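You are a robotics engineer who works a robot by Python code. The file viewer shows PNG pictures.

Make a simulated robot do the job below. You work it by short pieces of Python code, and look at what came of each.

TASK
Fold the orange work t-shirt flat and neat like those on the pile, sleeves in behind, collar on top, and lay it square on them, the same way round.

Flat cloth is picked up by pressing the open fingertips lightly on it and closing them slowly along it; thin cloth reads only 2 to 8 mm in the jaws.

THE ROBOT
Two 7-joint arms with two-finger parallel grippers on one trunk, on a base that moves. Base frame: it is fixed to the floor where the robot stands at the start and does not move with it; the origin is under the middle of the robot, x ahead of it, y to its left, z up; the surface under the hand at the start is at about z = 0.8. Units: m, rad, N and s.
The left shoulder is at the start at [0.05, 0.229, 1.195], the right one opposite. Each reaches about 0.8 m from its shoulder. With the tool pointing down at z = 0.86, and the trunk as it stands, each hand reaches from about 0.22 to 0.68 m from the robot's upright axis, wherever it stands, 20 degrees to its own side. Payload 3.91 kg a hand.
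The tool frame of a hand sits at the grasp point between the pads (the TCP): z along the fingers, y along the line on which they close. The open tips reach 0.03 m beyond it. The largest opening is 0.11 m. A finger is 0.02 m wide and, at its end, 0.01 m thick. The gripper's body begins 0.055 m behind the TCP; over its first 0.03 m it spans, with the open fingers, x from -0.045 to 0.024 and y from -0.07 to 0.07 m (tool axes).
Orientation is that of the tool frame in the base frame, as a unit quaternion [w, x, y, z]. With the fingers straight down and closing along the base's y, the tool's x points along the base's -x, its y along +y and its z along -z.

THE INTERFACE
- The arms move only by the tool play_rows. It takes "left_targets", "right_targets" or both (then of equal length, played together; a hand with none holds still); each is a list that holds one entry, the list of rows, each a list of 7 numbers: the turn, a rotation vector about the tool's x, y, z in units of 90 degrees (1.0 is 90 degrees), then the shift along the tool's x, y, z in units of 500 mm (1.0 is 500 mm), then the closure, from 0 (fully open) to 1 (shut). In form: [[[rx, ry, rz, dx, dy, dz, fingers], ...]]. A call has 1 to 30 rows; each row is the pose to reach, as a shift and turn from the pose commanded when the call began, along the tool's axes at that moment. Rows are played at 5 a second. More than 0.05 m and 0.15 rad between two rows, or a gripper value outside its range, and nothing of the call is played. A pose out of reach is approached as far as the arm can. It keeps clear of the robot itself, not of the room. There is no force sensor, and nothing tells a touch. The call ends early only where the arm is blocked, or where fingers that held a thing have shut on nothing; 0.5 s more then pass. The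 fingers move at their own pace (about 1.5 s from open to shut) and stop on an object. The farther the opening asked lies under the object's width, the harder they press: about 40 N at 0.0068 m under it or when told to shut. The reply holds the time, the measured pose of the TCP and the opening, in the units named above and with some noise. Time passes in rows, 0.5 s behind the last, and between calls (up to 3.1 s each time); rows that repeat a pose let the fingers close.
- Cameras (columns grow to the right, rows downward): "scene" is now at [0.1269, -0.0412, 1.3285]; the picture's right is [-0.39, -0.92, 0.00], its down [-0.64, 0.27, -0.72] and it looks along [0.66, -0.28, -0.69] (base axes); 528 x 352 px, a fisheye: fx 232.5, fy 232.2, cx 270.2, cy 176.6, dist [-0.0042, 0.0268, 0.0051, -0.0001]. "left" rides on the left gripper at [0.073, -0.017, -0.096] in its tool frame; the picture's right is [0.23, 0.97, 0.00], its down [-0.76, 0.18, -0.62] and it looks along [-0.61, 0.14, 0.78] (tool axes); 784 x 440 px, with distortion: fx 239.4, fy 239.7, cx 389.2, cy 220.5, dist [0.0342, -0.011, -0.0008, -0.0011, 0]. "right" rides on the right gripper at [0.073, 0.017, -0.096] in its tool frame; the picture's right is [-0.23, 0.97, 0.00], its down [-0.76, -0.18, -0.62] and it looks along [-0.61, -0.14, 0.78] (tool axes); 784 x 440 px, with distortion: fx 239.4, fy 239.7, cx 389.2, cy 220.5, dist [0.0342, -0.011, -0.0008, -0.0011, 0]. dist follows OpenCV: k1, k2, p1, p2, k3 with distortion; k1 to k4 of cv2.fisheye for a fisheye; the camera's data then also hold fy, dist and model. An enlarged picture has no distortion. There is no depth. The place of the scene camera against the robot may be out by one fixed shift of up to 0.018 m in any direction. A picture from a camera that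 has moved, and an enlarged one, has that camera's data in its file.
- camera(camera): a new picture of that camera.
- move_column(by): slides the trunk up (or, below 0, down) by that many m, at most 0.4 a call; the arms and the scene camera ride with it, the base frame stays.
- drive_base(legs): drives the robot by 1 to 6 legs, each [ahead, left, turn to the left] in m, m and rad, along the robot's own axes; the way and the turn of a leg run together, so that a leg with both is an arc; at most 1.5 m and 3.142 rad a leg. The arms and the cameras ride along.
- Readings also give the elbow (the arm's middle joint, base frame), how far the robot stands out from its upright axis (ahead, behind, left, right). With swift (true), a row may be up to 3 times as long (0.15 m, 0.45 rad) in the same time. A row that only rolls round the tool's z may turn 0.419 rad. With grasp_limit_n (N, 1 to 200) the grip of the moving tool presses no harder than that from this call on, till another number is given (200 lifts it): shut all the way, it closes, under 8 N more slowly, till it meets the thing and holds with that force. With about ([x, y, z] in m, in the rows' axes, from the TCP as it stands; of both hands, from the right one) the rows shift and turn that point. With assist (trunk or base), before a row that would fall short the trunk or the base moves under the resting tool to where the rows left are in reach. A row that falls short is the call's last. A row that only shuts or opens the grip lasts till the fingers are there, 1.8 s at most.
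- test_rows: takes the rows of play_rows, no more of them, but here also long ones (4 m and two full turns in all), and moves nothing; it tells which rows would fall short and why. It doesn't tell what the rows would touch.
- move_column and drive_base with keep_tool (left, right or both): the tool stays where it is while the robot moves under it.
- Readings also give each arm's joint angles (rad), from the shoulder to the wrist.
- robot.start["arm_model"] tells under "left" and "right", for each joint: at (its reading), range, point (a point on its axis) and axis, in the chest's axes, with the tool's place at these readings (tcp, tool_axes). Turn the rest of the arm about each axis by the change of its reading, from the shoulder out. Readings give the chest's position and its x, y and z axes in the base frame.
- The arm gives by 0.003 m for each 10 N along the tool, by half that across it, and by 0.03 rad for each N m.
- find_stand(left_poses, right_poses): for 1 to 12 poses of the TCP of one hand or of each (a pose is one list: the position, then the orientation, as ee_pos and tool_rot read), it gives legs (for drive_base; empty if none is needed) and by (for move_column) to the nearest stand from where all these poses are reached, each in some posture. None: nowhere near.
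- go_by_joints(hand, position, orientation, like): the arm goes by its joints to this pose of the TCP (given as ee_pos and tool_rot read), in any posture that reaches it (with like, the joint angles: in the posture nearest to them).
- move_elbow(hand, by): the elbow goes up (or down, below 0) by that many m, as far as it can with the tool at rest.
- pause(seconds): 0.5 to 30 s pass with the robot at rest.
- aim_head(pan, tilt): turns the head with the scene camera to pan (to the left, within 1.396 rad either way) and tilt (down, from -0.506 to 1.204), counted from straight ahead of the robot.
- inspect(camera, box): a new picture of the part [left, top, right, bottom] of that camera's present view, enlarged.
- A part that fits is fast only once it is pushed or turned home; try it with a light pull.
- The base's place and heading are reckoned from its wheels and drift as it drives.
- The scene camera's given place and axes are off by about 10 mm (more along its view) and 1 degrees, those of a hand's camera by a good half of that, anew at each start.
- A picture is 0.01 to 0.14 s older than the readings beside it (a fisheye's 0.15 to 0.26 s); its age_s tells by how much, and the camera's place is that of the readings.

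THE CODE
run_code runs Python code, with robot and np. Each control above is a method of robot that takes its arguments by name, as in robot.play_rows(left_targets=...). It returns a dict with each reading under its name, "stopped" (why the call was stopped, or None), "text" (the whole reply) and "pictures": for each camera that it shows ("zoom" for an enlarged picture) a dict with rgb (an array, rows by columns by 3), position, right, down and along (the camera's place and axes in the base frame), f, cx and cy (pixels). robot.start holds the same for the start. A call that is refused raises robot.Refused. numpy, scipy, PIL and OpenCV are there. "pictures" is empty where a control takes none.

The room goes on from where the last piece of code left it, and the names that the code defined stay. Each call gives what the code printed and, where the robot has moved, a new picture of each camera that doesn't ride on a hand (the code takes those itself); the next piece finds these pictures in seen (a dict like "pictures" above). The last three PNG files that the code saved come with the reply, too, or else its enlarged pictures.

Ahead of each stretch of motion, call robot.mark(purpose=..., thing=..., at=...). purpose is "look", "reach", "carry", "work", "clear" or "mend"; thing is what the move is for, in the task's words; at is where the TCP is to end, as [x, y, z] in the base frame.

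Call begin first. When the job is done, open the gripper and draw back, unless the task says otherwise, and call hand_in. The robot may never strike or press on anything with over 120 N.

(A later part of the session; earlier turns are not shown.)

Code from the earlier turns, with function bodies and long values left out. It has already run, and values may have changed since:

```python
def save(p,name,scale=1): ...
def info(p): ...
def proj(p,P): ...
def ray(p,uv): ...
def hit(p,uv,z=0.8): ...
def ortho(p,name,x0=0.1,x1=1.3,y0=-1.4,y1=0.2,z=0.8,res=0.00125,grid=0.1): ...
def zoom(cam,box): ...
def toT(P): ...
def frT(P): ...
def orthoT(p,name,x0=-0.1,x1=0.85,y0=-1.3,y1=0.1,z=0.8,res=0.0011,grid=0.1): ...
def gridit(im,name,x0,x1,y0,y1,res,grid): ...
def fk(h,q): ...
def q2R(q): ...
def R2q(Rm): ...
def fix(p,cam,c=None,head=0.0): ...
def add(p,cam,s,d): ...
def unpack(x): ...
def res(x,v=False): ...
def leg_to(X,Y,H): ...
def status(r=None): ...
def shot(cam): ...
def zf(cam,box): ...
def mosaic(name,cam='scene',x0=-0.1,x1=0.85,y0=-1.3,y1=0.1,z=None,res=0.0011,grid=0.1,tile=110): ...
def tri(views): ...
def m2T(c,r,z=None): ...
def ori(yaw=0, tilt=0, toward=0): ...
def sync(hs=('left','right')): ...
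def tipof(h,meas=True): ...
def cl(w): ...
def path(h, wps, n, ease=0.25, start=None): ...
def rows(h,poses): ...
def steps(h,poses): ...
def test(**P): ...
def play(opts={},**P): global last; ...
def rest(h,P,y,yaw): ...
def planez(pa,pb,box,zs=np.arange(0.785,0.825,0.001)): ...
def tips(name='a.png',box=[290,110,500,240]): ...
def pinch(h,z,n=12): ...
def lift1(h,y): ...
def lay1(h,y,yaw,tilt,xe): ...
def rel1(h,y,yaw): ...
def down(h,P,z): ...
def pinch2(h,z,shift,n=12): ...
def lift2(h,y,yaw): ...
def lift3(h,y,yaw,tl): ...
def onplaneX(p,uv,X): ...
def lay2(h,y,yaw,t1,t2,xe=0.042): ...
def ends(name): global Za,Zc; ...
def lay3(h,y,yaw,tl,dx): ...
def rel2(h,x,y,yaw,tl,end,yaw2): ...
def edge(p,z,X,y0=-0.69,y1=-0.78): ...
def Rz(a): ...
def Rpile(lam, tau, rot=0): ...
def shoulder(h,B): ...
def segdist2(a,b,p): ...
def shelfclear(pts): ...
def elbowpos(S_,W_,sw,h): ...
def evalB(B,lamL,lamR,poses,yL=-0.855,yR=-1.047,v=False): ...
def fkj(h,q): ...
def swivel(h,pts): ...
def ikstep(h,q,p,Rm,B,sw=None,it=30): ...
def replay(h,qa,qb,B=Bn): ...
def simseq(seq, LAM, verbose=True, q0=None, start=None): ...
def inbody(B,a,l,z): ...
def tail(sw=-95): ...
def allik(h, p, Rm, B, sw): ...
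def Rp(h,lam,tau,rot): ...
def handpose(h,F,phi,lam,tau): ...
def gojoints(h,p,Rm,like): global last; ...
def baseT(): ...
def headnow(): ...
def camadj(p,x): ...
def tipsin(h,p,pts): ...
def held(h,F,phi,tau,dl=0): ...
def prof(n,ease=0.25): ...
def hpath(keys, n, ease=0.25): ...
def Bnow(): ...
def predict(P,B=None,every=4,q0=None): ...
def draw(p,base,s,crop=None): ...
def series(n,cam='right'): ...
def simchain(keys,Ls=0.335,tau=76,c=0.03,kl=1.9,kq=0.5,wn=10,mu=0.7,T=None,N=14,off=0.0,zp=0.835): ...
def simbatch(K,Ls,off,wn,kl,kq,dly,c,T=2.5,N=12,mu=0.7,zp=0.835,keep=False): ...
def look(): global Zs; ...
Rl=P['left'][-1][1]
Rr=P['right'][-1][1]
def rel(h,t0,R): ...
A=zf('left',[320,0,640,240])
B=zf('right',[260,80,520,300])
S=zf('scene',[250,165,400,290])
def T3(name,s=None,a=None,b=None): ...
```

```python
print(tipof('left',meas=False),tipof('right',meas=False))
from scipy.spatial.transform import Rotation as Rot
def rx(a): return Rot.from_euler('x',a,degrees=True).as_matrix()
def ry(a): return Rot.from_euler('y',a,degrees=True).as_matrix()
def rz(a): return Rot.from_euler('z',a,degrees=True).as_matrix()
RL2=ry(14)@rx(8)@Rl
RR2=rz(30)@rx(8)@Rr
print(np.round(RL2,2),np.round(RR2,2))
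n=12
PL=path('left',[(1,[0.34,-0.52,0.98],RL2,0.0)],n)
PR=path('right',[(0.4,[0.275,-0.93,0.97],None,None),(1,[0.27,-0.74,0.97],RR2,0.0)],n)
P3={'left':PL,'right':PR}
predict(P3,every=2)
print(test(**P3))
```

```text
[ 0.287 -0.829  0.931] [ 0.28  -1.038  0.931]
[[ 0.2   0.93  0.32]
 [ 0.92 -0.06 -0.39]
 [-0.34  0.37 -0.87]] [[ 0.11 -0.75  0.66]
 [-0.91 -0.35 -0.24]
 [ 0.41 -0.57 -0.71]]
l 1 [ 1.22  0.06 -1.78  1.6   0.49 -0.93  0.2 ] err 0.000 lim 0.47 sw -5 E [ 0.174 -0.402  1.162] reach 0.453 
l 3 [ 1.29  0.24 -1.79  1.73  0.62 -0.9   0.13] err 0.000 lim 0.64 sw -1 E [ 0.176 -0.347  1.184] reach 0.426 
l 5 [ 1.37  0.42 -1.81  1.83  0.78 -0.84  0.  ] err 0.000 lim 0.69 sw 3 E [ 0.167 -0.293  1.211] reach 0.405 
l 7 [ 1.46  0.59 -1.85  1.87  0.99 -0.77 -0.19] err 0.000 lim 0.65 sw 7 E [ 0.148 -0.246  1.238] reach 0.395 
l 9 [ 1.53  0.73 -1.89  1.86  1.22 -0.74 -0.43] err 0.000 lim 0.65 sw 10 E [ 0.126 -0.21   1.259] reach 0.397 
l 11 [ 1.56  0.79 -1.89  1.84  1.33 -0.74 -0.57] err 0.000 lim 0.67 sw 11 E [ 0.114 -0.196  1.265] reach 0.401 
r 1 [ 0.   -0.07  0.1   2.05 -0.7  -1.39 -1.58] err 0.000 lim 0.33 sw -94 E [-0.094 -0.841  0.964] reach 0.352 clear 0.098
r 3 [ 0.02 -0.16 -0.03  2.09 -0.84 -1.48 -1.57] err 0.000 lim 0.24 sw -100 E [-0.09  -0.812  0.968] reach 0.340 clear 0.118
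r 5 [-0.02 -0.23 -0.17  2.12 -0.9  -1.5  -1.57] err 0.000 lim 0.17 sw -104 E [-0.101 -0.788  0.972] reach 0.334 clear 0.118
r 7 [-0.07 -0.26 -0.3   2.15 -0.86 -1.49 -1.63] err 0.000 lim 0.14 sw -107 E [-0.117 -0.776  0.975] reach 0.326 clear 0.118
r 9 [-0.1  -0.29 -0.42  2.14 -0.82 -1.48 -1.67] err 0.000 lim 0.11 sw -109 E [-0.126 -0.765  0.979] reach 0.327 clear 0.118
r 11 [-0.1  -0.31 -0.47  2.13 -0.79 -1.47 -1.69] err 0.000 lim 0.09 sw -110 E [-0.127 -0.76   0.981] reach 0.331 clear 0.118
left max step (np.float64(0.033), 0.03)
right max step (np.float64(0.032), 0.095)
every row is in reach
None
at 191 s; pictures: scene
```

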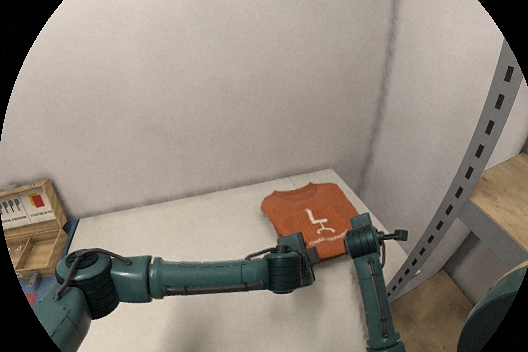

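```python
n=13
PL=path('left',[(1,[0.41,-0.49,0.98],RL2,0.0)],n)
PR=path('right',[(0.35,[0.278,-0.93,0.965],None,None),(1,[0.28,-0.68,0.96],RR2,0.0)],n)
P3={'left':PL,'right':PR}
predict(P3,every=3)
print([round(p[2],2) for p in PR],[round(p[2],2) for p in PL])
print(test(**P3))
```

```text
l 2 [ 1.25  0.14 -1.78  1.63  0.56 -0.89  0.15] err 0.000 lim 0.54 sw -3 E [ 0.176 -0.38   1.172] reach 0.448 
l 5 [ 1.38  0.4  -1.81  1.72  0.83 -0.77 -0.07] err 0.000 lim 0.75 sw 4 E [ 0.17  -0.301  1.213] reach 0.429 
l 8 [ 1.51  0.6  -1.88  1.68  1.24 -0.67 -0.47] err 0.000 lim 0.68 sw 11 E [ 0.149 -0.243  1.251] reach 0.438 
l 11 [ 1.54  0.71 -1.87  1.55  1.58 -0.73 -0.88] err 0.000 lim 0.70 sw 12 E [ 0.129 -0.214  1.261] reach 0.463 
l 12 [ 1.54  0.72 -1.86  1.53  1.61 -0.74 -0.93] err 0.000 lim 0.71 sw 12 E [ 0.128 -0.212  1.261] reach 0.467 
r 2 [ 0.01 -0.11  0.04  2.06 -0.76 -1.42 -1.57] err 0.000 lim 0.29 sw -97 E [-0.092 -0.828  0.966] reach 0.347 clear 0.111
r 5 [-0.01 -0.24 -0.18  2.08 -0.92 -1.49 -1.54] err 0.000 lim 0.16 sw -105 E [-0.099 -0.785  0.973] reach 0.343 clear 0.118
r 8 [-0.06 -0.32 -0.39  2.06 -0.92 -1.48 -1.57] err 0.000 lim 0.09 sw -110 E [-0.115 -0.758  0.981] reach 0.348 clear 0.118
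r 11 [-0.07 -0.38 -0.54  1.96 -0.91 -1.45 -1.57] err 0.000 lim 0.02 sw -112 E [-0.117 -0.736  0.99 ] reach 0.373 clear 0.118
r 12 [-0.06 -0.39 -0.56  1.94 -0.9  -1.45 -1.56] err 0.000 lim 0.01 sw -113 E [-0.116 -0.733  0.991] reach 0.377 clear 0.118
[0.67, 0.67, 0.67, 0.67, 0.67, 0.57, 0.47, 0.37, 0.26, 0.16, 0.08, 0.03, 0.0] [0.65, 0.62, 0.57, 0.5, 0.43, 0.37, 0.3, 0.24, 0.17, 0.11, 0.05, 0.02, 0.0]
left max step (np.float64(0.036), 0.027)
right max step (np.float64(0.037), 0.081)
every row is in reach
None
at 191 s; pictures: scene
```

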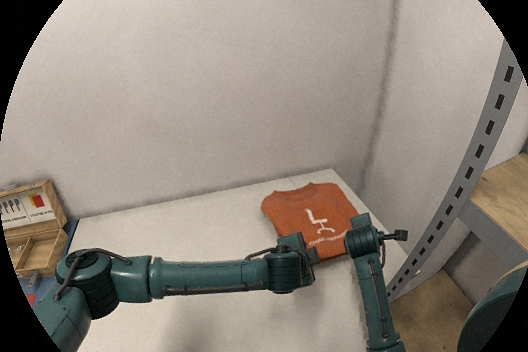

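```python
PL=path('left',[(1,[0.41,-0.46,0.98],RL2,0.0)],n)
PR=path('right',[(0.35,[0.292,-0.93,0.965],None,None),(1,[0.32,-0.69,0.96],RR2,0.0)],n)
P3={'left':PL,'right':PR}
predict(P3,every=4)
print(test(**P3))
robot.mark(purpose="clear",thing="orange work t-shirt",at=frT(PR[-1][0]).tolist())
play(**P3)
status()
look()
```

```text
l 3 [ 1.3   0.25 -1.79  1.69  0.63 -0.85  0.09] err 0.000 lim 0.65 sw 0 E [ 0.176 -0.344  1.186] reach 0.435 
l 7 [ 1.49  0.59 -1.88  1.72  1.12 -0.66 -0.35] err 0.000 lim 0.68 sw 10 E [ 0.15  -0.246  1.245] reach 0.427 
l 11 [ 1.55  0.77 -1.88  1.55  1.64 -0.72 -0.98] err 0.000 lim 0.68 sw 13 E [ 0.117 -0.2    1.263] reach 0.464 
l 12 [ 1.55  0.79 -1.87  1.53  1.67 -0.74 -1.02] err 0.000 lim 0.69 sw 12 E [ 0.115 -0.197  1.263] reach 0.468 
r 3 [ 0.05 -0.16 -0.03  2.04 -0.84 -1.47 -1.55] err 0.000 lim 0.24 sw -100 E [-0.08  -0.812  0.969] reach 0.353 clear 0.118
r 7 [ 0.03 -0.29 -0.28  2.01 -0.89 -1.48 -1.57] err 0.000 lim 0.11 sw -107 E [-0.087 -0.768  0.979] reach 0.362 clear 0.118
r 11 [ 0.06 -0.39 -0.45  1.87 -0.84 -1.44 -1.59] err 0.000 lim 0.02 sw -109 E [-0.082 -0.737  0.991] reach 0.395 clear 0.118
r 12 [ 0.06 -0.39 -0.46  1.85 -0.83 -1.43 -1.59] err 0.000 lim 0.01 sw -110 E [-0.081 -0.734  0.992] reach 0.399 clear 0.118
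left max step (np.float64(0.038), 0.027)
right max step (np.float64(0.035), 0.081)
every row is in reach
None
left tip [0.4097, -0.4596, 0.98] err [-0.0003, 0.0004, 0.0] w 0.108 elbow [ 0.115 -0.196  1.263] q [1.55, 0.789, -1.869, 1.527, 1.677, -0.737, -1.033]
right tip [0.3206, -0.6887, 0.961] err [0.0006, 0.0013, 0.001] w 0.1098 elbow [-0.011 -0.829  0.983] q [0.297, -0.063, -0.733, 1.847, -0.531, -1.698, -1.264]
t 194.3 stopped None base [-0.166 -0.633  0.003] chest z 1.2734 out [0.64, 0.3, 0.5, 0.3]
left [0.4001, -0.4478, 1.0059] z [ 0.32 -0.39 -0.86] x [ 0.2   0.92 -0.34] w 0.108 elbow [ 0.115 -0.196  1.263] q [1.55, 0.789, -1.869, 1.527, 1.677, -0.737, -1.033]
right [0.3009, -0.6814, 0.9824] z [ 0.66 -0.24 -0.71] x [ 0.11 -0.91  0.41] w 0.1098 elbow [-0.011 -0.829  0.983] q [0.297, -0.063, -0.733, 1.847, -0.531, -1.698, -1.264]
at 194 s; pictures: scene, a.png, c.png, b.png
```

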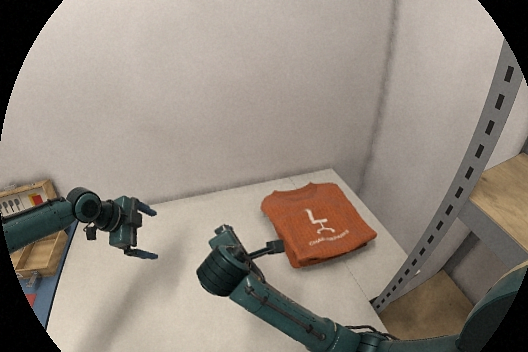

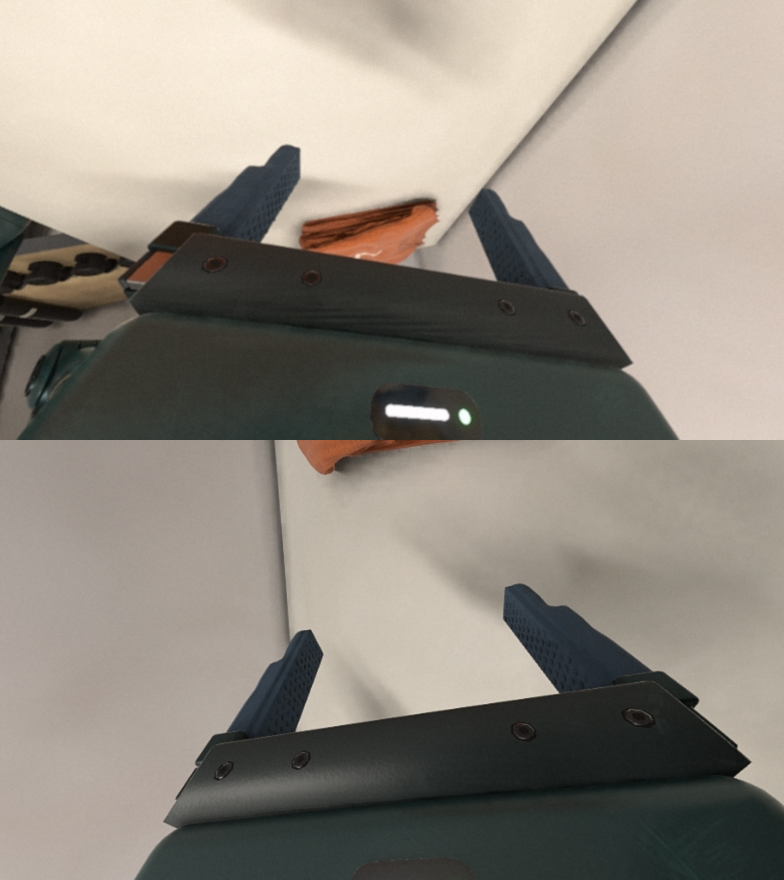

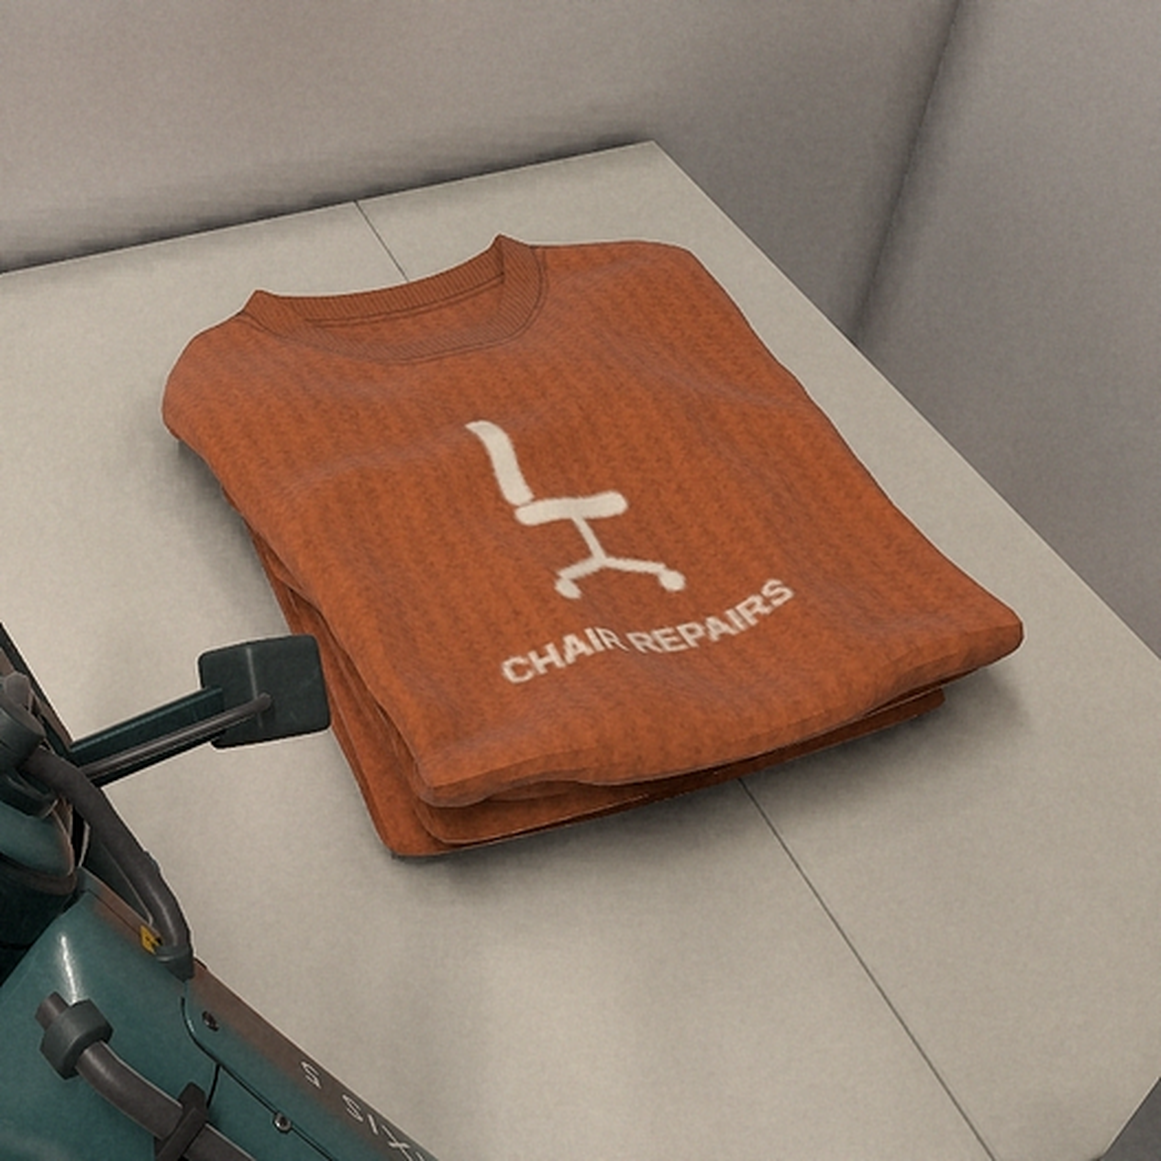

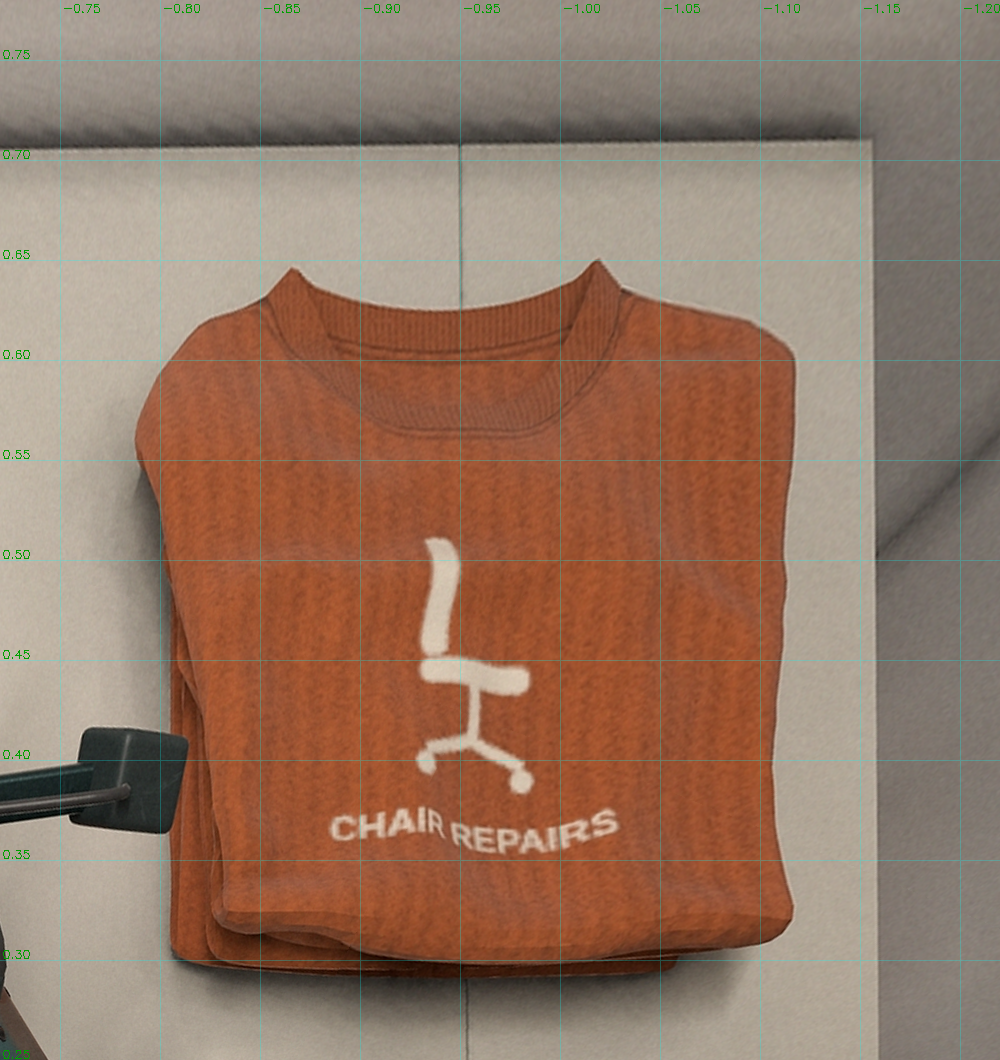

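```python
A2=zf('left',[290,180,450,275]); save(A2,'a.png',1.8)
B2=zf('right',[280,0,470,70]); save(B2,'b.png',1.6)
S2=zf('scene',[252,172,385,280]); save(S2,'c.png',2.4)
```

```text
at 194 s; pictures: a.png, b.png, c.png
```

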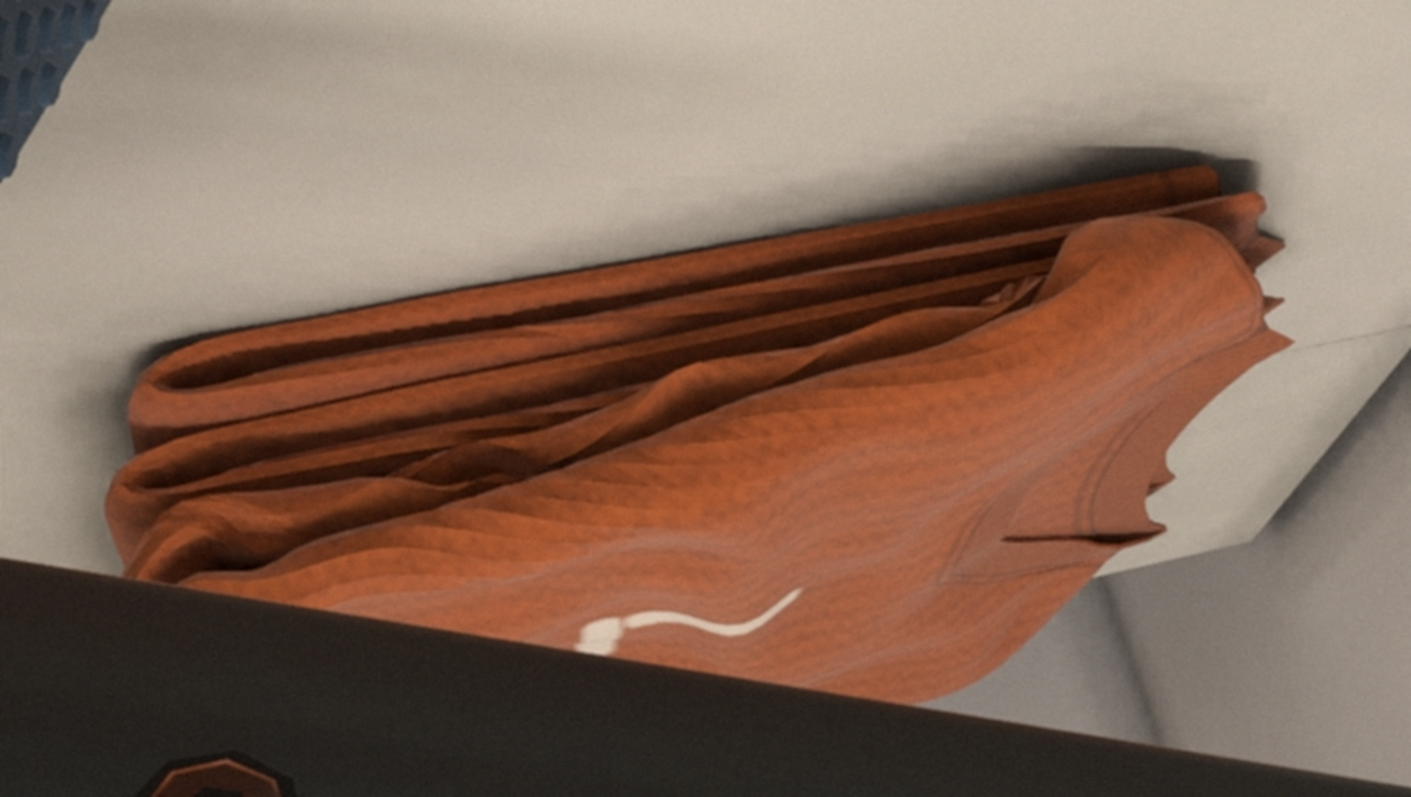

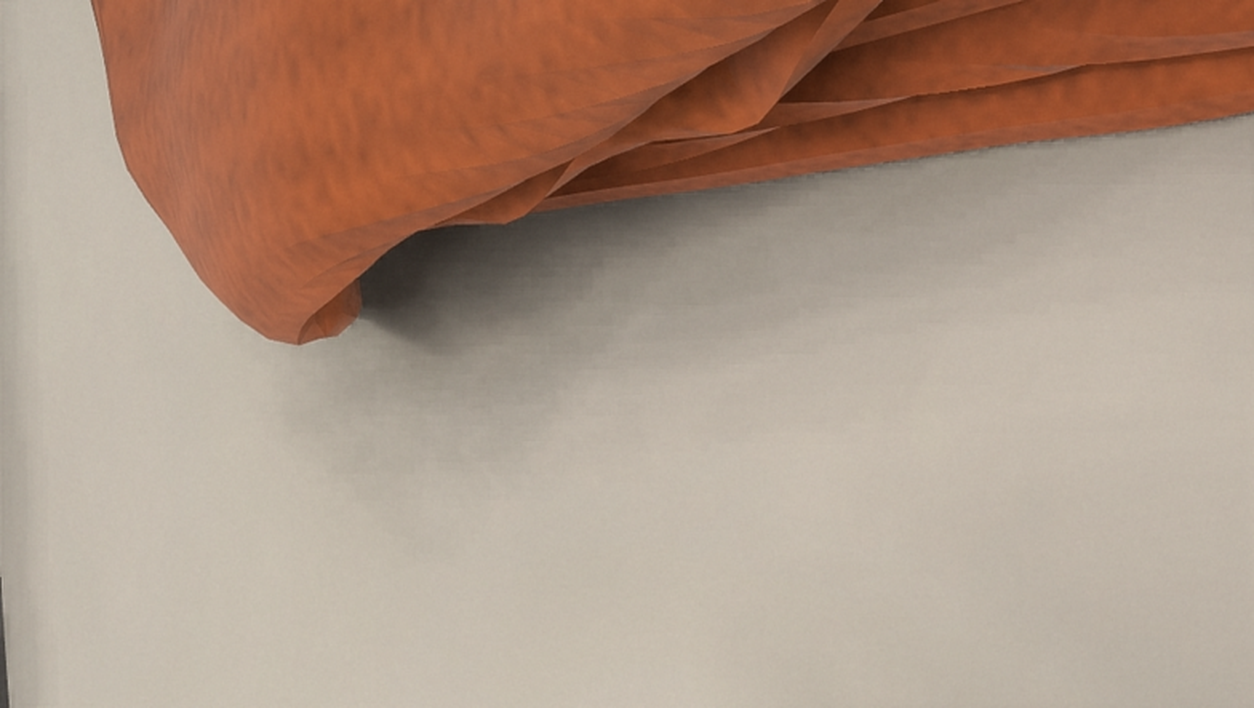

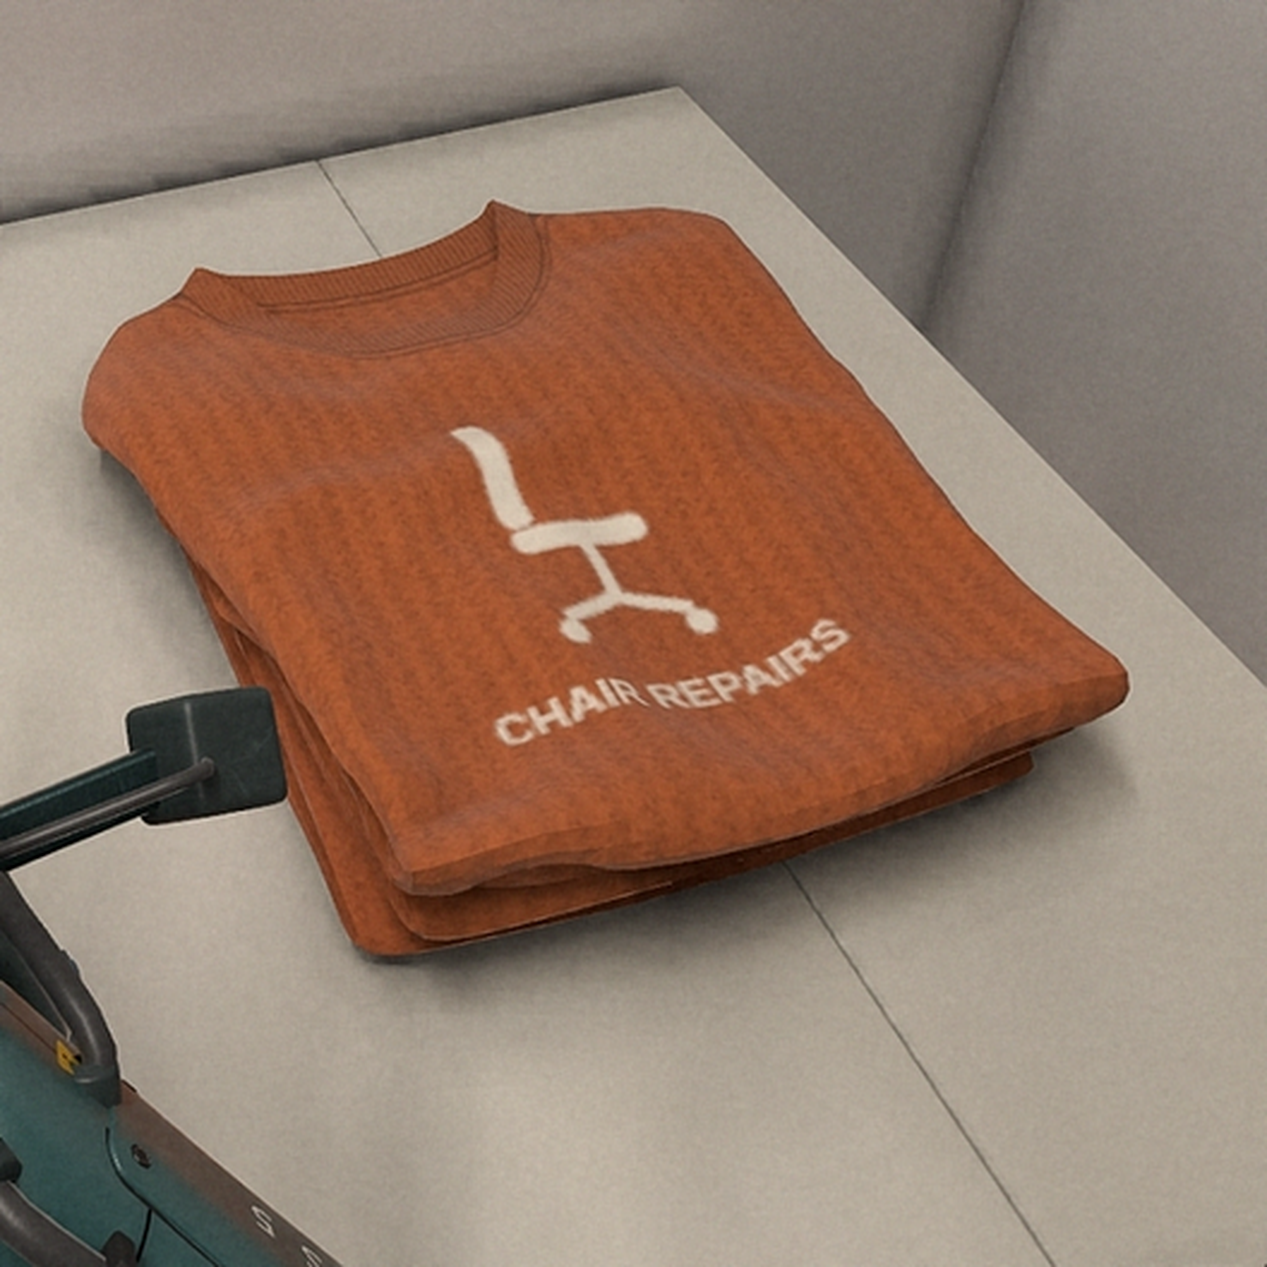

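```python
def TT(name,*v):
    print(name,tri([(p,np.array(uv)/s) for p,uv,s in v]))
TT('left shoulder',(S2,(84,415),2.4),(B2,(300,343),1.6),(A2,(1130,230),1.8))
TT('NR corner',(S2,(1127,675),2.4),(B,(712,78),1.6))
TT('NL corner',(S2,(412,872),2.4),(A,(340,280),1.6))
TT('collar L',(S2,(197,268),2.4),(A2,(1292,342),1.8))
TT('collar R',(S2,(492,200),2.4),(A2,(1166,529),1.8),(B,(294,488),1.6))
TT('back top',(S2,(451,433),2.4),(A2,(801,590),1.8))
TT('seat L',(S2,(512,541),2.4),(A2,(603,620),1.8))
TT('hump',(S2,(478,462),2.4),(A2,(735,630),1.8))
for nm,uv,z in [('pile bottom far-left',(1215,170),0.803),('pile 1 top far-left',(1260,197),0.815),('pile1 collar',(1284,243),0.815),('pile2 collar',(1284,301),0.83),('pile bottom near-left',(170,355),0.803)]:
    print(nm,np.round(toT(hit(A2,np.array(uv)/1.8,z)[0]),3))
```

```text
left shoulder (array([ 0.584, -0.802,  0.831]), [8.7, 26.0, 3.3])
NR corner (array([ 0.325, -1.129,  0.834]), [6.6, 10.9])
NL corner (array([ 0.313, -0.828,  0.874]), [0.6, 1.1])
collar L (array([ 0.652, -0.869,  0.847]), [1.8, 3.7])
collar R (array([ 0.66 , -1.031,  0.841]), [4.7, 4.2, 4.2])
back top (array([ 0.493, -0.924,  0.871]), [1.7, 3.0])
seat L (array([ 0.433, -0.922,  0.868]), [3.5, 5.9])
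hump (array([ 0.469, -0.924,  0.878]), [1.0, 1.6])
pile bottom far-left [ 0.627 -0.828  0.803]
pile 1 top far-left [ 0.637 -0.827  0.815]
pile1 collar [ 0.657 -0.861  0.815]
pile2 collar [ 0.655 -0.871  0.83 ]
pile bottom near-left [ 0.328 -0.825  0.803]
at 194 s; pictures: none, as the robot has not moved
```

```python
import cv2
from scipy import ndimage as ndi
res=0.0008
xs=np.arange(0.68,0.29,-res); ys=np.arange(-0.78,-1.15,-res)
XX,YY=np.meshgrid(xs,ys,indexing='ij')
o=frT([0,0,0]); ex=frT([1,0,0])-o; ey=frT([0,1,0])-o
def rect(p,z,off=(0,0)):
    Pw=o[None,None]+ (XX+off[0])[...,None]*ex+(YY+off[1])[...,None]*ey; Pw[...,2]=z
    d=Pw-np.array(p['position'])
    a=d@np.array(p['along']); u=p['cx']+p['f']*(d@np.array(p['right']))/a; v=p['cy']+p['f']*(d@np.array(p['down']))/a
    return cv2.remap(p['rgb'],u.astype(np.float32),v.astype(np.float32),cv2.INTER_LINEAR)
print(proj(S2,frT([0.45,-0.95,0.86])))
im=[rect(p,0.866) for p in (S2,A,B,A2)]
from PIL import Image
Image.fromarray(np.vstack([np.hstack(im[:2]),np.hstack(im[2:])])).resize((1400,1470)).save('a.png')
```

```text
[231.11  214.602]
at 194 s; pictures: a.png
```

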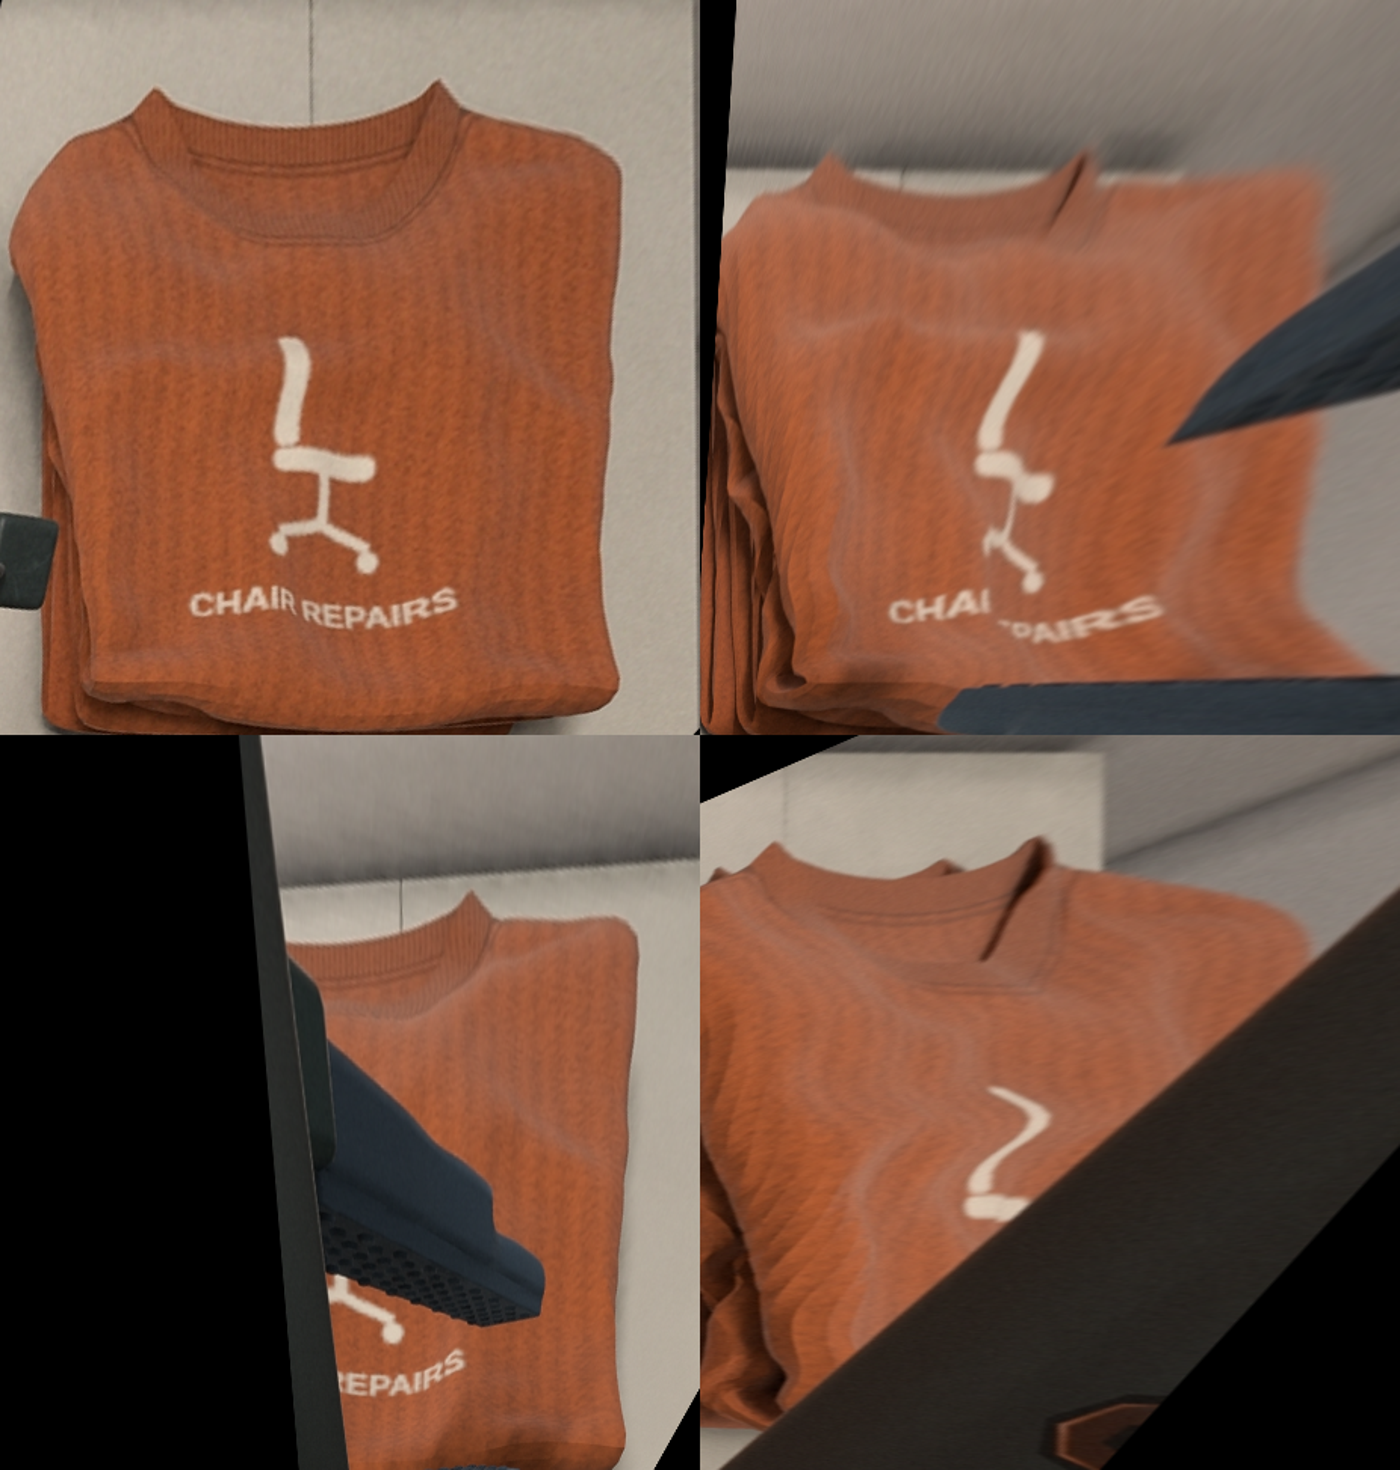

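```python
def hp(im):
    g=np.log(im[...,0].astype(np.float32)+im[...,1]+10)
    return ndi.gaussian_filter(g,1.2)-ndi.gaussian_filter(g,6)
def ncc(a,b,s=13):
    G=lambda x: cv2.GaussianBlur(x,(0,0),s)
    a=np.clip(a,-0.05,0.05); b=np.clip(b,-0.05,0.05)
    return G(a*b)/np.sqrt(G(a*a)*G(b*b)+1e-12)
zs=np.arange(0.835,0.9,0.001)
def sweep(p,q,offs):
    best=np.full((len(zs),)+XX.shape,-1,np.float32)
    for i,z in enumerate(zs):
        a=hp(rect(p,z))
        for of in offs:
            best[i]=np.maximum(best[i],ncc(a,hp(rect(q,z,of))))
    return best
V=sweep(S2,A,[(d,0) for d in (-0.003,-0.0015,0,0.0015,0.003)])
H=zs[V.argmax(0)]; C=V.max(0)
np.set_printoptions(linewidth=220)
print('      ',' '.join('%9.2f'%y for y in np.arange(-0.83,-1.12,-0.03)))
for x in np.arange(0.61,0.31,-0.025):
    i=np.argmin(abs(xs-x))
    print('%.3f '%x,' '.join('%.3f(%2d)'%(H[i,np.argmin(abs(ys-y))],100*C[i,np.argmin(abs(ys-y))]) for y in np.arange(-0.83,-1.12,-0.03)))
```

```text
-0.83     -0.86     -0.89     -0.92     -0.95     -0.98     -1.01     -1.04     -1.07     -1.10
0.610  0.850(47) 0.891(17) 0.857(34) 0.848(45) 0.848(58) 0.847(43) 0.852(63) 0.850(40) 0.899(24) 0.839(21)
0.585  0.891(30) 0.857(23) 0.867(30) 0.867(45) 0.867(42) 0.835(26) 0.854(44) 0.853(20) 0.858(35) 0.851(38)
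0.560  0.850(28) 0.894(14) 0.859(44) 0.869(25) 0.843(34) 0.886(20) 0.883(36) 0.865(37) 0.867(42) 0.842(39)
0.535  0.876(37) 0.858(30) 0.836(49) 0.885(45) 0.885(43) 0.863(37) 0.869(31) 0.870(26) 0.864(47) 0.886(10)
0.510  0.876(71) 0.876(62) 0.874(56) 0.888(27) 0.871(34) 0.874(42) 0.869(38) 0.862(21) 0.873(15) 0.859(12)
0.485  0.856(39) 0.866(27) 0.840(25) 0.877(40) 0.875(36) 0.882(52) 0.875(40) 0.849(24) 0.849(24) 0.859(14)
0.460  0.856(49) 0.879(53) 0.858(49) 0.869(61) 0.876(55) 0.882(46) 0.869(26) 0.841(24) 0.842(17) 0.844(13)
0.435  0.843(57) 0.872(52) 0.871(50) 0.867(75) 0.863(56) 0.859(74) 0.836(31) 0.837(39) 0.851(21) 0.867(38)
0.410  0.863(52) 0.870(44) 0.869(66) 0.840(37) 0.861(40) 0.855(68) 0.857(37) 0.849(31) 0.878(29) 0.866(56)
0.385  0.863(59) 0.880(59) 0.867(71) 0.870(51) 0.870(22) 0.854(84) 0.854(53) 0.883(31) 0.859(43) 0.865(69)
0.360  0.864(55) 0.891(44) 0.866(79) 0.869(58) 0.863(24) 0.854(68) 0.854(54) 0.882(46) 0.877(37) 0.865(54)
0.335  0.841(45) 0.835(39) 0.873(33) 0.863(27) 0.864(20) 0.875(44) 0.868(30) 0.882(23) 0.864(16) 0.870(22)
at 194 s; pictures: none, as the robot has not moved
```

```python
for j in robot.start['arm_model']['right']['joints'] if 'joints' in robot.start['arm_model']['right'] else []:
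    print(j['range'],end=' ')
print()
def Rpat(side,tilt,yaw=0):
    R0=np.array([[-1,0,0],[0,1,0],[0,0,-1.]]) if side=='near' else np.array([[1,0,0],[0,-1,0],[0,0,-1.]])
    return rz(yaw)@ry(-tilt)@R0
for side in ('near','far'):
    R=Rpat(side,25)
    print(side,np.round(R[:,2],2),np.round(R[:,0],2))
    PR=path('right',[(0.7,[0.475,-0.91,0.92],R,0.0),(1,[0.48,-0.925,0.853],R,0.0)],20)
    predict({'right':PR},every=4)
    print(test(right=PR))
```

```text
near [ 0.42  0.   -0.91] [-0.91  0.   -0.42]
r 3 [ 0.33 -0.07 -0.49  1.79 -0.44 -1.64 -1.13] err 0.000 lim 0.33 sw -84 E [ 0.003 -0.83   0.988] reach 0.413 clear 0.119
r 7 [ 0.51 -0.12 -0.05  1.54 -0.31 -1.55 -0.82] err 0.000 lim 0.28 sw -94 E [ 0.052 -0.823  1.014] reach 0.466 clear 0.119
r 11 [ 0.69 -0.13  0.29  1.27 -0.24 -1.46 -0.43] err 0.000 lim 0.27 sw -107 E [ 0.095 -0.826  1.048] reach 0.516 clear 0.119
r 15 [ 0.71 -0.1   0.4   1.12 -0.2  -1.34 -0.31] err 0.000 lim 0.30 sw -110 E [ 0.1   -0.837  1.051] reach 0.538 clear 0.119
r 19 [ 0.7  -0.08  0.41  1.02 -0.19 -1.23 -0.31] err 0.000 lim 0.32 sw -110 E [ 0.098 -0.843  1.048] reach 0.552 clear 0.119
right max step (np.float64(0.033), 0.175)
every row is in reach
None
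far [ 0.42  0.   -0.91] [0.91 0.   0.42]
r 3 [ 0.37  0.1  -0.6   1.85 -0.26 -1.61 -1.54] err 0.000 lim 0.40 sw -72 E [ 0.012 -0.882  0.991] reach 0.399 clear 0.098
r 7 [ 0.54  0.36 -0.48  1.63  0.22 -1.44 -2.08] err 0.000 lim 0.57 sw -57 E [ 0.052 -0.96   1.031] reach 0.447 clear 0.020
r 11 [ 0.73  0.46 -0.54  1.3   0.53 -1.33 -2.67] err 0.000 lim 0.34 sw -49 E [ 0.086 -0.989  1.074] reach 0.509 clear 0.000
r 15 [ 0.76  0.45 -0.57  1.12  0.58 -1.23 -2.87] err 0.000 lim 0.13 sw -47 E [ 0.092 -0.986  1.078] reach 0.538 clear 0.000
r 19 [ 0.74  0.42 -0.58  1.02  0.57 -1.13 -2.9 ] err 0.000 lim 0.10 sw -47 E [ 0.092 -0.977  1.073] reach 0.552 clear 0.003
right max step (np.float64(0.033), 0.118)
every row is in reach
None
at 194 s; pictures: scene
```

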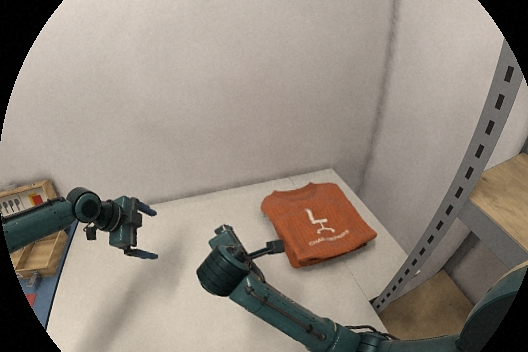

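```python
R=Rpat('near',18)
PR=path('right',[(1,[0.478,-0.922,0.915],R,0.0)],17)
predict({'right':PR},every=4)
print(test(right=PR))
robot.mark(purpose="reach",thing="orange work t-shirt",at=frT(np.array([0.48,-0.922,0.853])-0.03*R[:,2]).tolist())
play(right=PR)
status()
C1=zf('right',[150,0,640,270]); save(C1,'a.png',1.7)
A3=zf('left',[290,180,450,275]); save(A3,'b.png',1.8)
```

```text
r 3 [ 0.31 -0.1  -0.55  1.79 -0.5  -1.68 -1.11] err 0.000 lim 0.30 sw -85 E [-0.005 -0.82   0.986] reach 0.413 clear 0.119
r 7 [ 0.42 -0.17 -0.2   1.62 -0.42 -1.64 -0.83] err 0.000 lim 0.23 sw -94 E [ 0.028 -0.805  1.003] reach 0.450 clear 0.119
r 11 [ 0.62 -0.17  0.14  1.35 -0.33 -1.59 -0.54] err 0.000 lim 0.23 sw -103 E [ 0.08  -0.812  1.037] reach 0.501 clear 0.119
r 15 [ 0.8  -0.09  0.37  1.07 -0.26 -1.5  -0.31] err 0.000 lim 0.31 sw -109 E [ 0.121 -0.839  1.072] reach 0.545 clear 0.119
r 16 [ 0.82 -0.08  0.39  1.04 -0.26 -1.49 -0.29] err 0.000 lim 0.32 sw -110 E [ 0.124 -0.843  1.076] reach 0.549 clear 0.119
right max step (np.float64(0.022), 0.144)
every row is in reach
None
right tip [0.4777, -0.9209, 0.9161] err [-0.0003, 0.0011, 0.0011] w 0.1098 elbow [ 0.122 -0.85   1.072] q [0.806, -0.054, 0.326, 1.049, -0.197, -1.504, -0.246]
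t 198.2 stopped None base [-0.166 -0.633  0.003] chest z 1.2735 out [0.66, 0.3, 0.5, 0.35]
left [0.4001, -0.4484, 1.0059] z [ 0.32 -0.39 -0.86] x [ 0.2   0.92 -0.34] w 0.108 elbow [ 0.115 -0.196  1.263] q [1.55, 0.787, -1.869, 1.529, 1.674, -0.737, -1.03]
right [0.4683, -0.9208, 0.9446] z [ 0.31 -0.   -0.95] x [-0.95  0.01 -0.31] w 0.1098 elbow [ 0.122 -0.85   1.072] q [0.806, -0.054, 0.326, 1.049, -0.197, -1.504, -0.246]
at 198 s; pictures: scene, a.png, b.png
```

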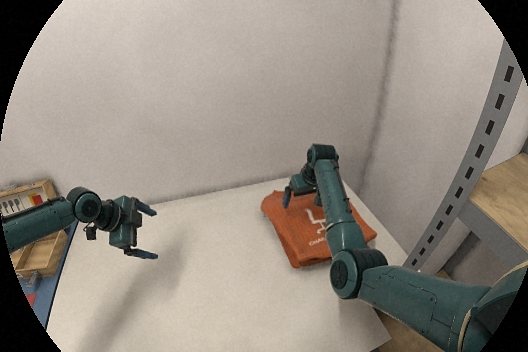

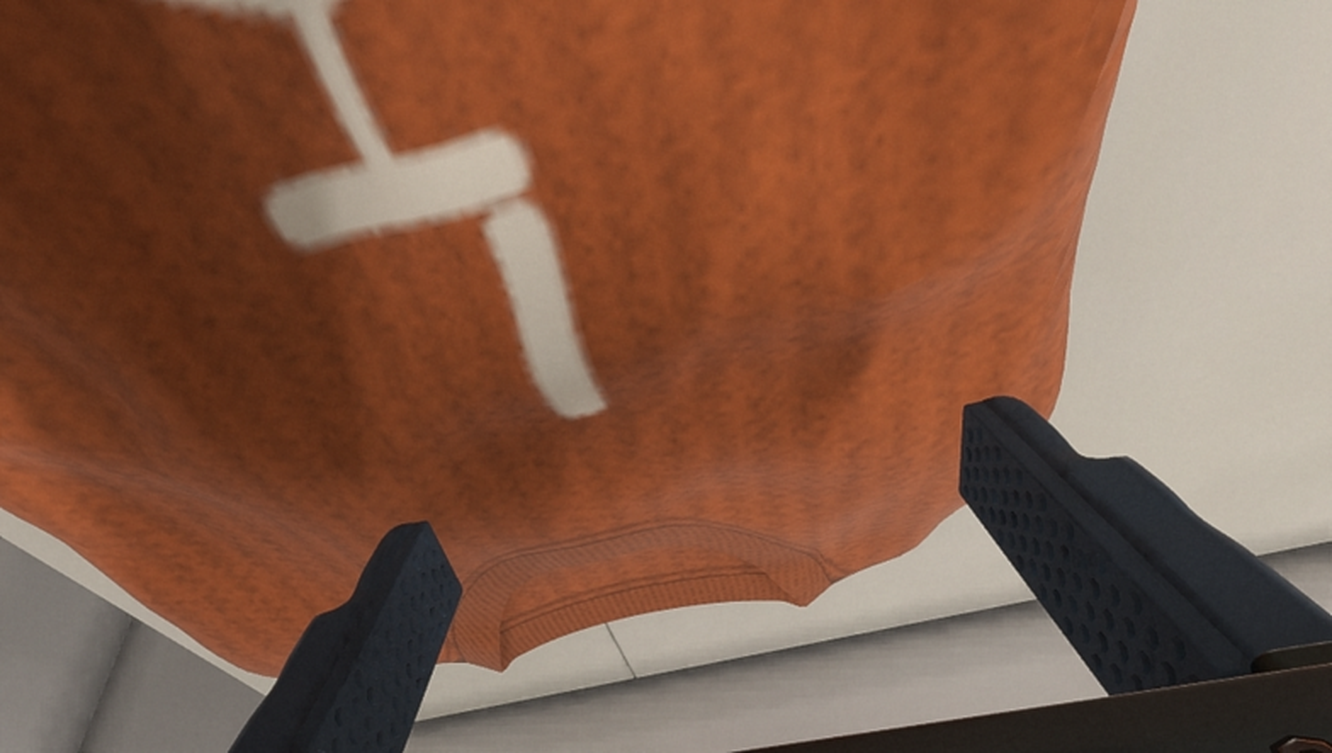

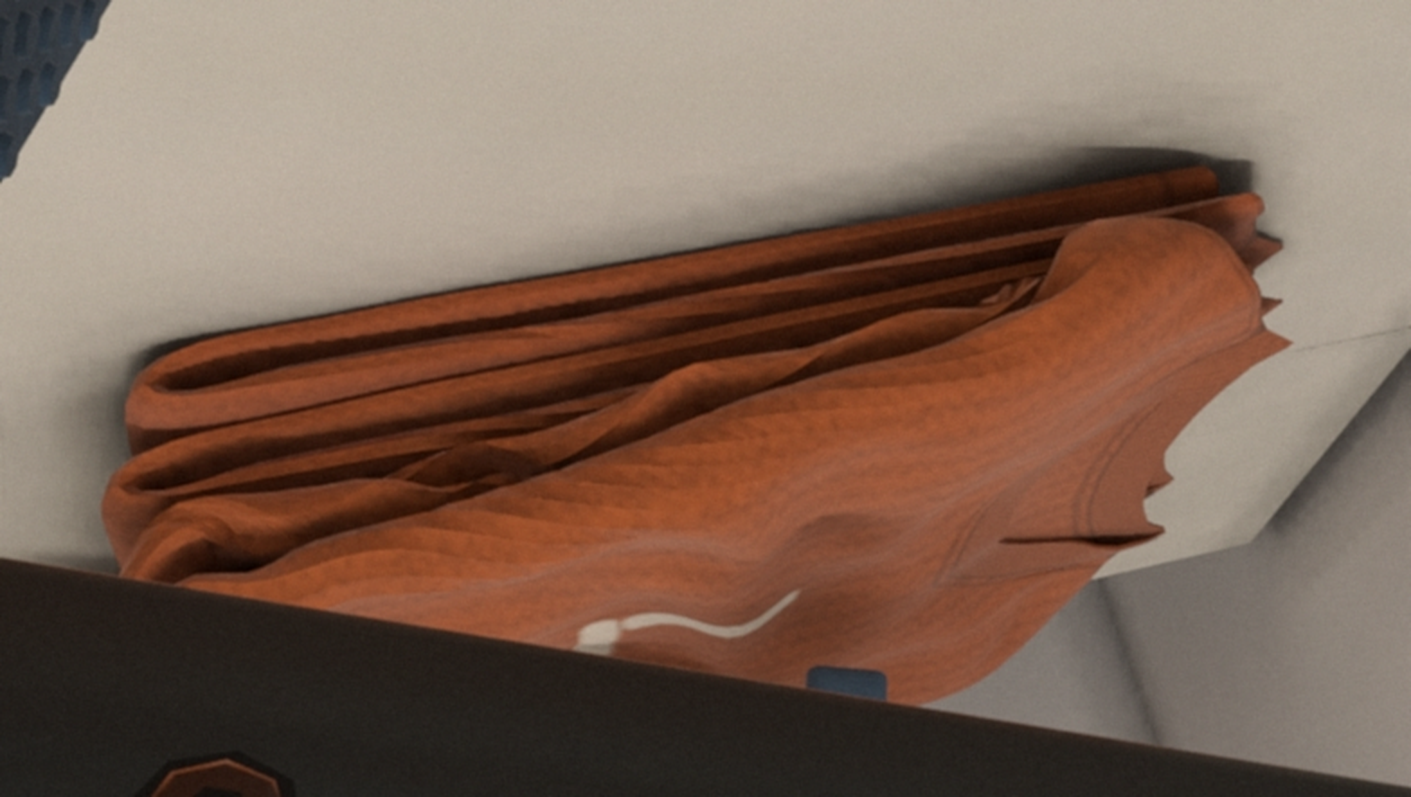

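```python
V=sweep(S2,C1,[(a,b) for a in (-0.002,0,0.002) for b in (-0.003,0,0.003)])
H=zs[V.argmax(0)]; C=V.max(0)
print('      ',' '.join('%9.2f'%y for y in np.arange(-0.83,-1.09,-0.025)))
for x in np.arange(0.59,0.37,-0.02):
    i=np.argmin(abs(xs-x))
    print('%.3f '%x,' '.join('%.3f(%2d)'%(H[i,np.argmin(abs(ys-y))],100*C[i,np.argmin(abs(ys-y))]) for y in np.arange(-0.83,-1.09,-0.025)))
TT('back top',(S2,(451,433),2.4),(C1,(606,407),1.7),(A2,(801,590),1.8))
TT('seat L',(S2,(512,541),2.4),(C1,(530,160),1.7))
TT('seat R',(S2,(646,525),2.4),(C1,(268,212),1.7))
TT('collar L',(S2,(197,268),2.4),(C1,(806,605),1.7))
TT('collar R',(S2,(492,200),2.4),(C1,(503,671),1.7))
```

```text
-0.83     -0.85     -0.88     -0.91     -0.93     -0.96     -0.98     -1.01     -1.03     -1.06     -1.08
0.590  0.836(30) 0.835(20) 0.849(52) 0.843(62) 0.835(54) 0.835(57) 0.836(43) 0.835(23) 0.858(17) 0.865(18) 0.847(13)
0.570  0.841(28) 0.837(37) 0.854(37) 0.846(58) 0.842(72) 0.835(58) 0.848(46) 0.884(37) 0.896(15) 0.874(13) 0.835(26)
0.550  0.856(24) 0.846(42) 0.874(46) 0.867(48) 0.862(44) 0.858(41) 0.854(40) 0.838(35) 0.835(22) 0.848(21) 0.837(51)
0.530  0.841(41) 0.867(38) 0.863(43) 0.853(45) 0.866(50) 0.861(53) 0.855(55) 0.843(37) 0.835(17) 0.855(35) 0.899(57)
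0.510  0.850(38) 0.866(33) 0.880(53) 0.877(53) 0.882(49) 0.837(57) 0.872(56) 0.861(29) 0.842(23) 0.879(47) 0.899(70)
0.490  0.874(36) 0.851(38) 0.898(37) 0.894(51) 0.853(60) 0.835(69) 0.877(49) 0.840(41) 0.886(40) 0.886(36) 0.900(72)
0.470  0.900(31) 0.872(39) 0.869(44) 0.861(37) 0.843(66) 0.838(41) 0.874(46) 0.851(54) 0.887(46) 0.862(45) 0.837(54)
0.450  0.869(37) 0.896(43) 0.889(44) 0.845(40) 0.847(53) 0.900(27) 0.879(55) 0.897(53) 0.885(42) 0.865(45) 0.851(31)
0.430  0.889(15) 0.898(31) 0.878(31) 0.856(33) 0.851(28) 0.874(62) 0.889(29) 0.899(54) 0.853(45) 0.864(15) 0.879(10)
0.410  0.900( 3) 0.900( 7) 0.879(12) 0.900(13) 0.839(14) 0.853(38) 0.873(28) 0.883(37) 0.847(30) 0.858(14) 0.863( 4)
0.390  0.900( 3) 0.863( 2) 0.882( 1) 0.900(24) 0.847(23) 0.860(52) 0.840(23) 0.835(24) 0.844(18) 0.835(10) 0.844( 1)
back top (array([ 0.495, -0.932,  0.867]), [6.3, 10.3, 3.0])
seat L (array([ 0.432, -0.929,  0.868]), [7.4, 20.2])
seat R (array([ 0.418, -0.975,  0.883]), [7.1, 20.6])
collar L (array([ 0.676, -0.877,  0.829]), [0.9, 1.2])
collar R (array([ 0.67 , -1.038,  0.839]), [5.9, 7.8])
at 198 s; pictures: none, as the robot has not moved
```

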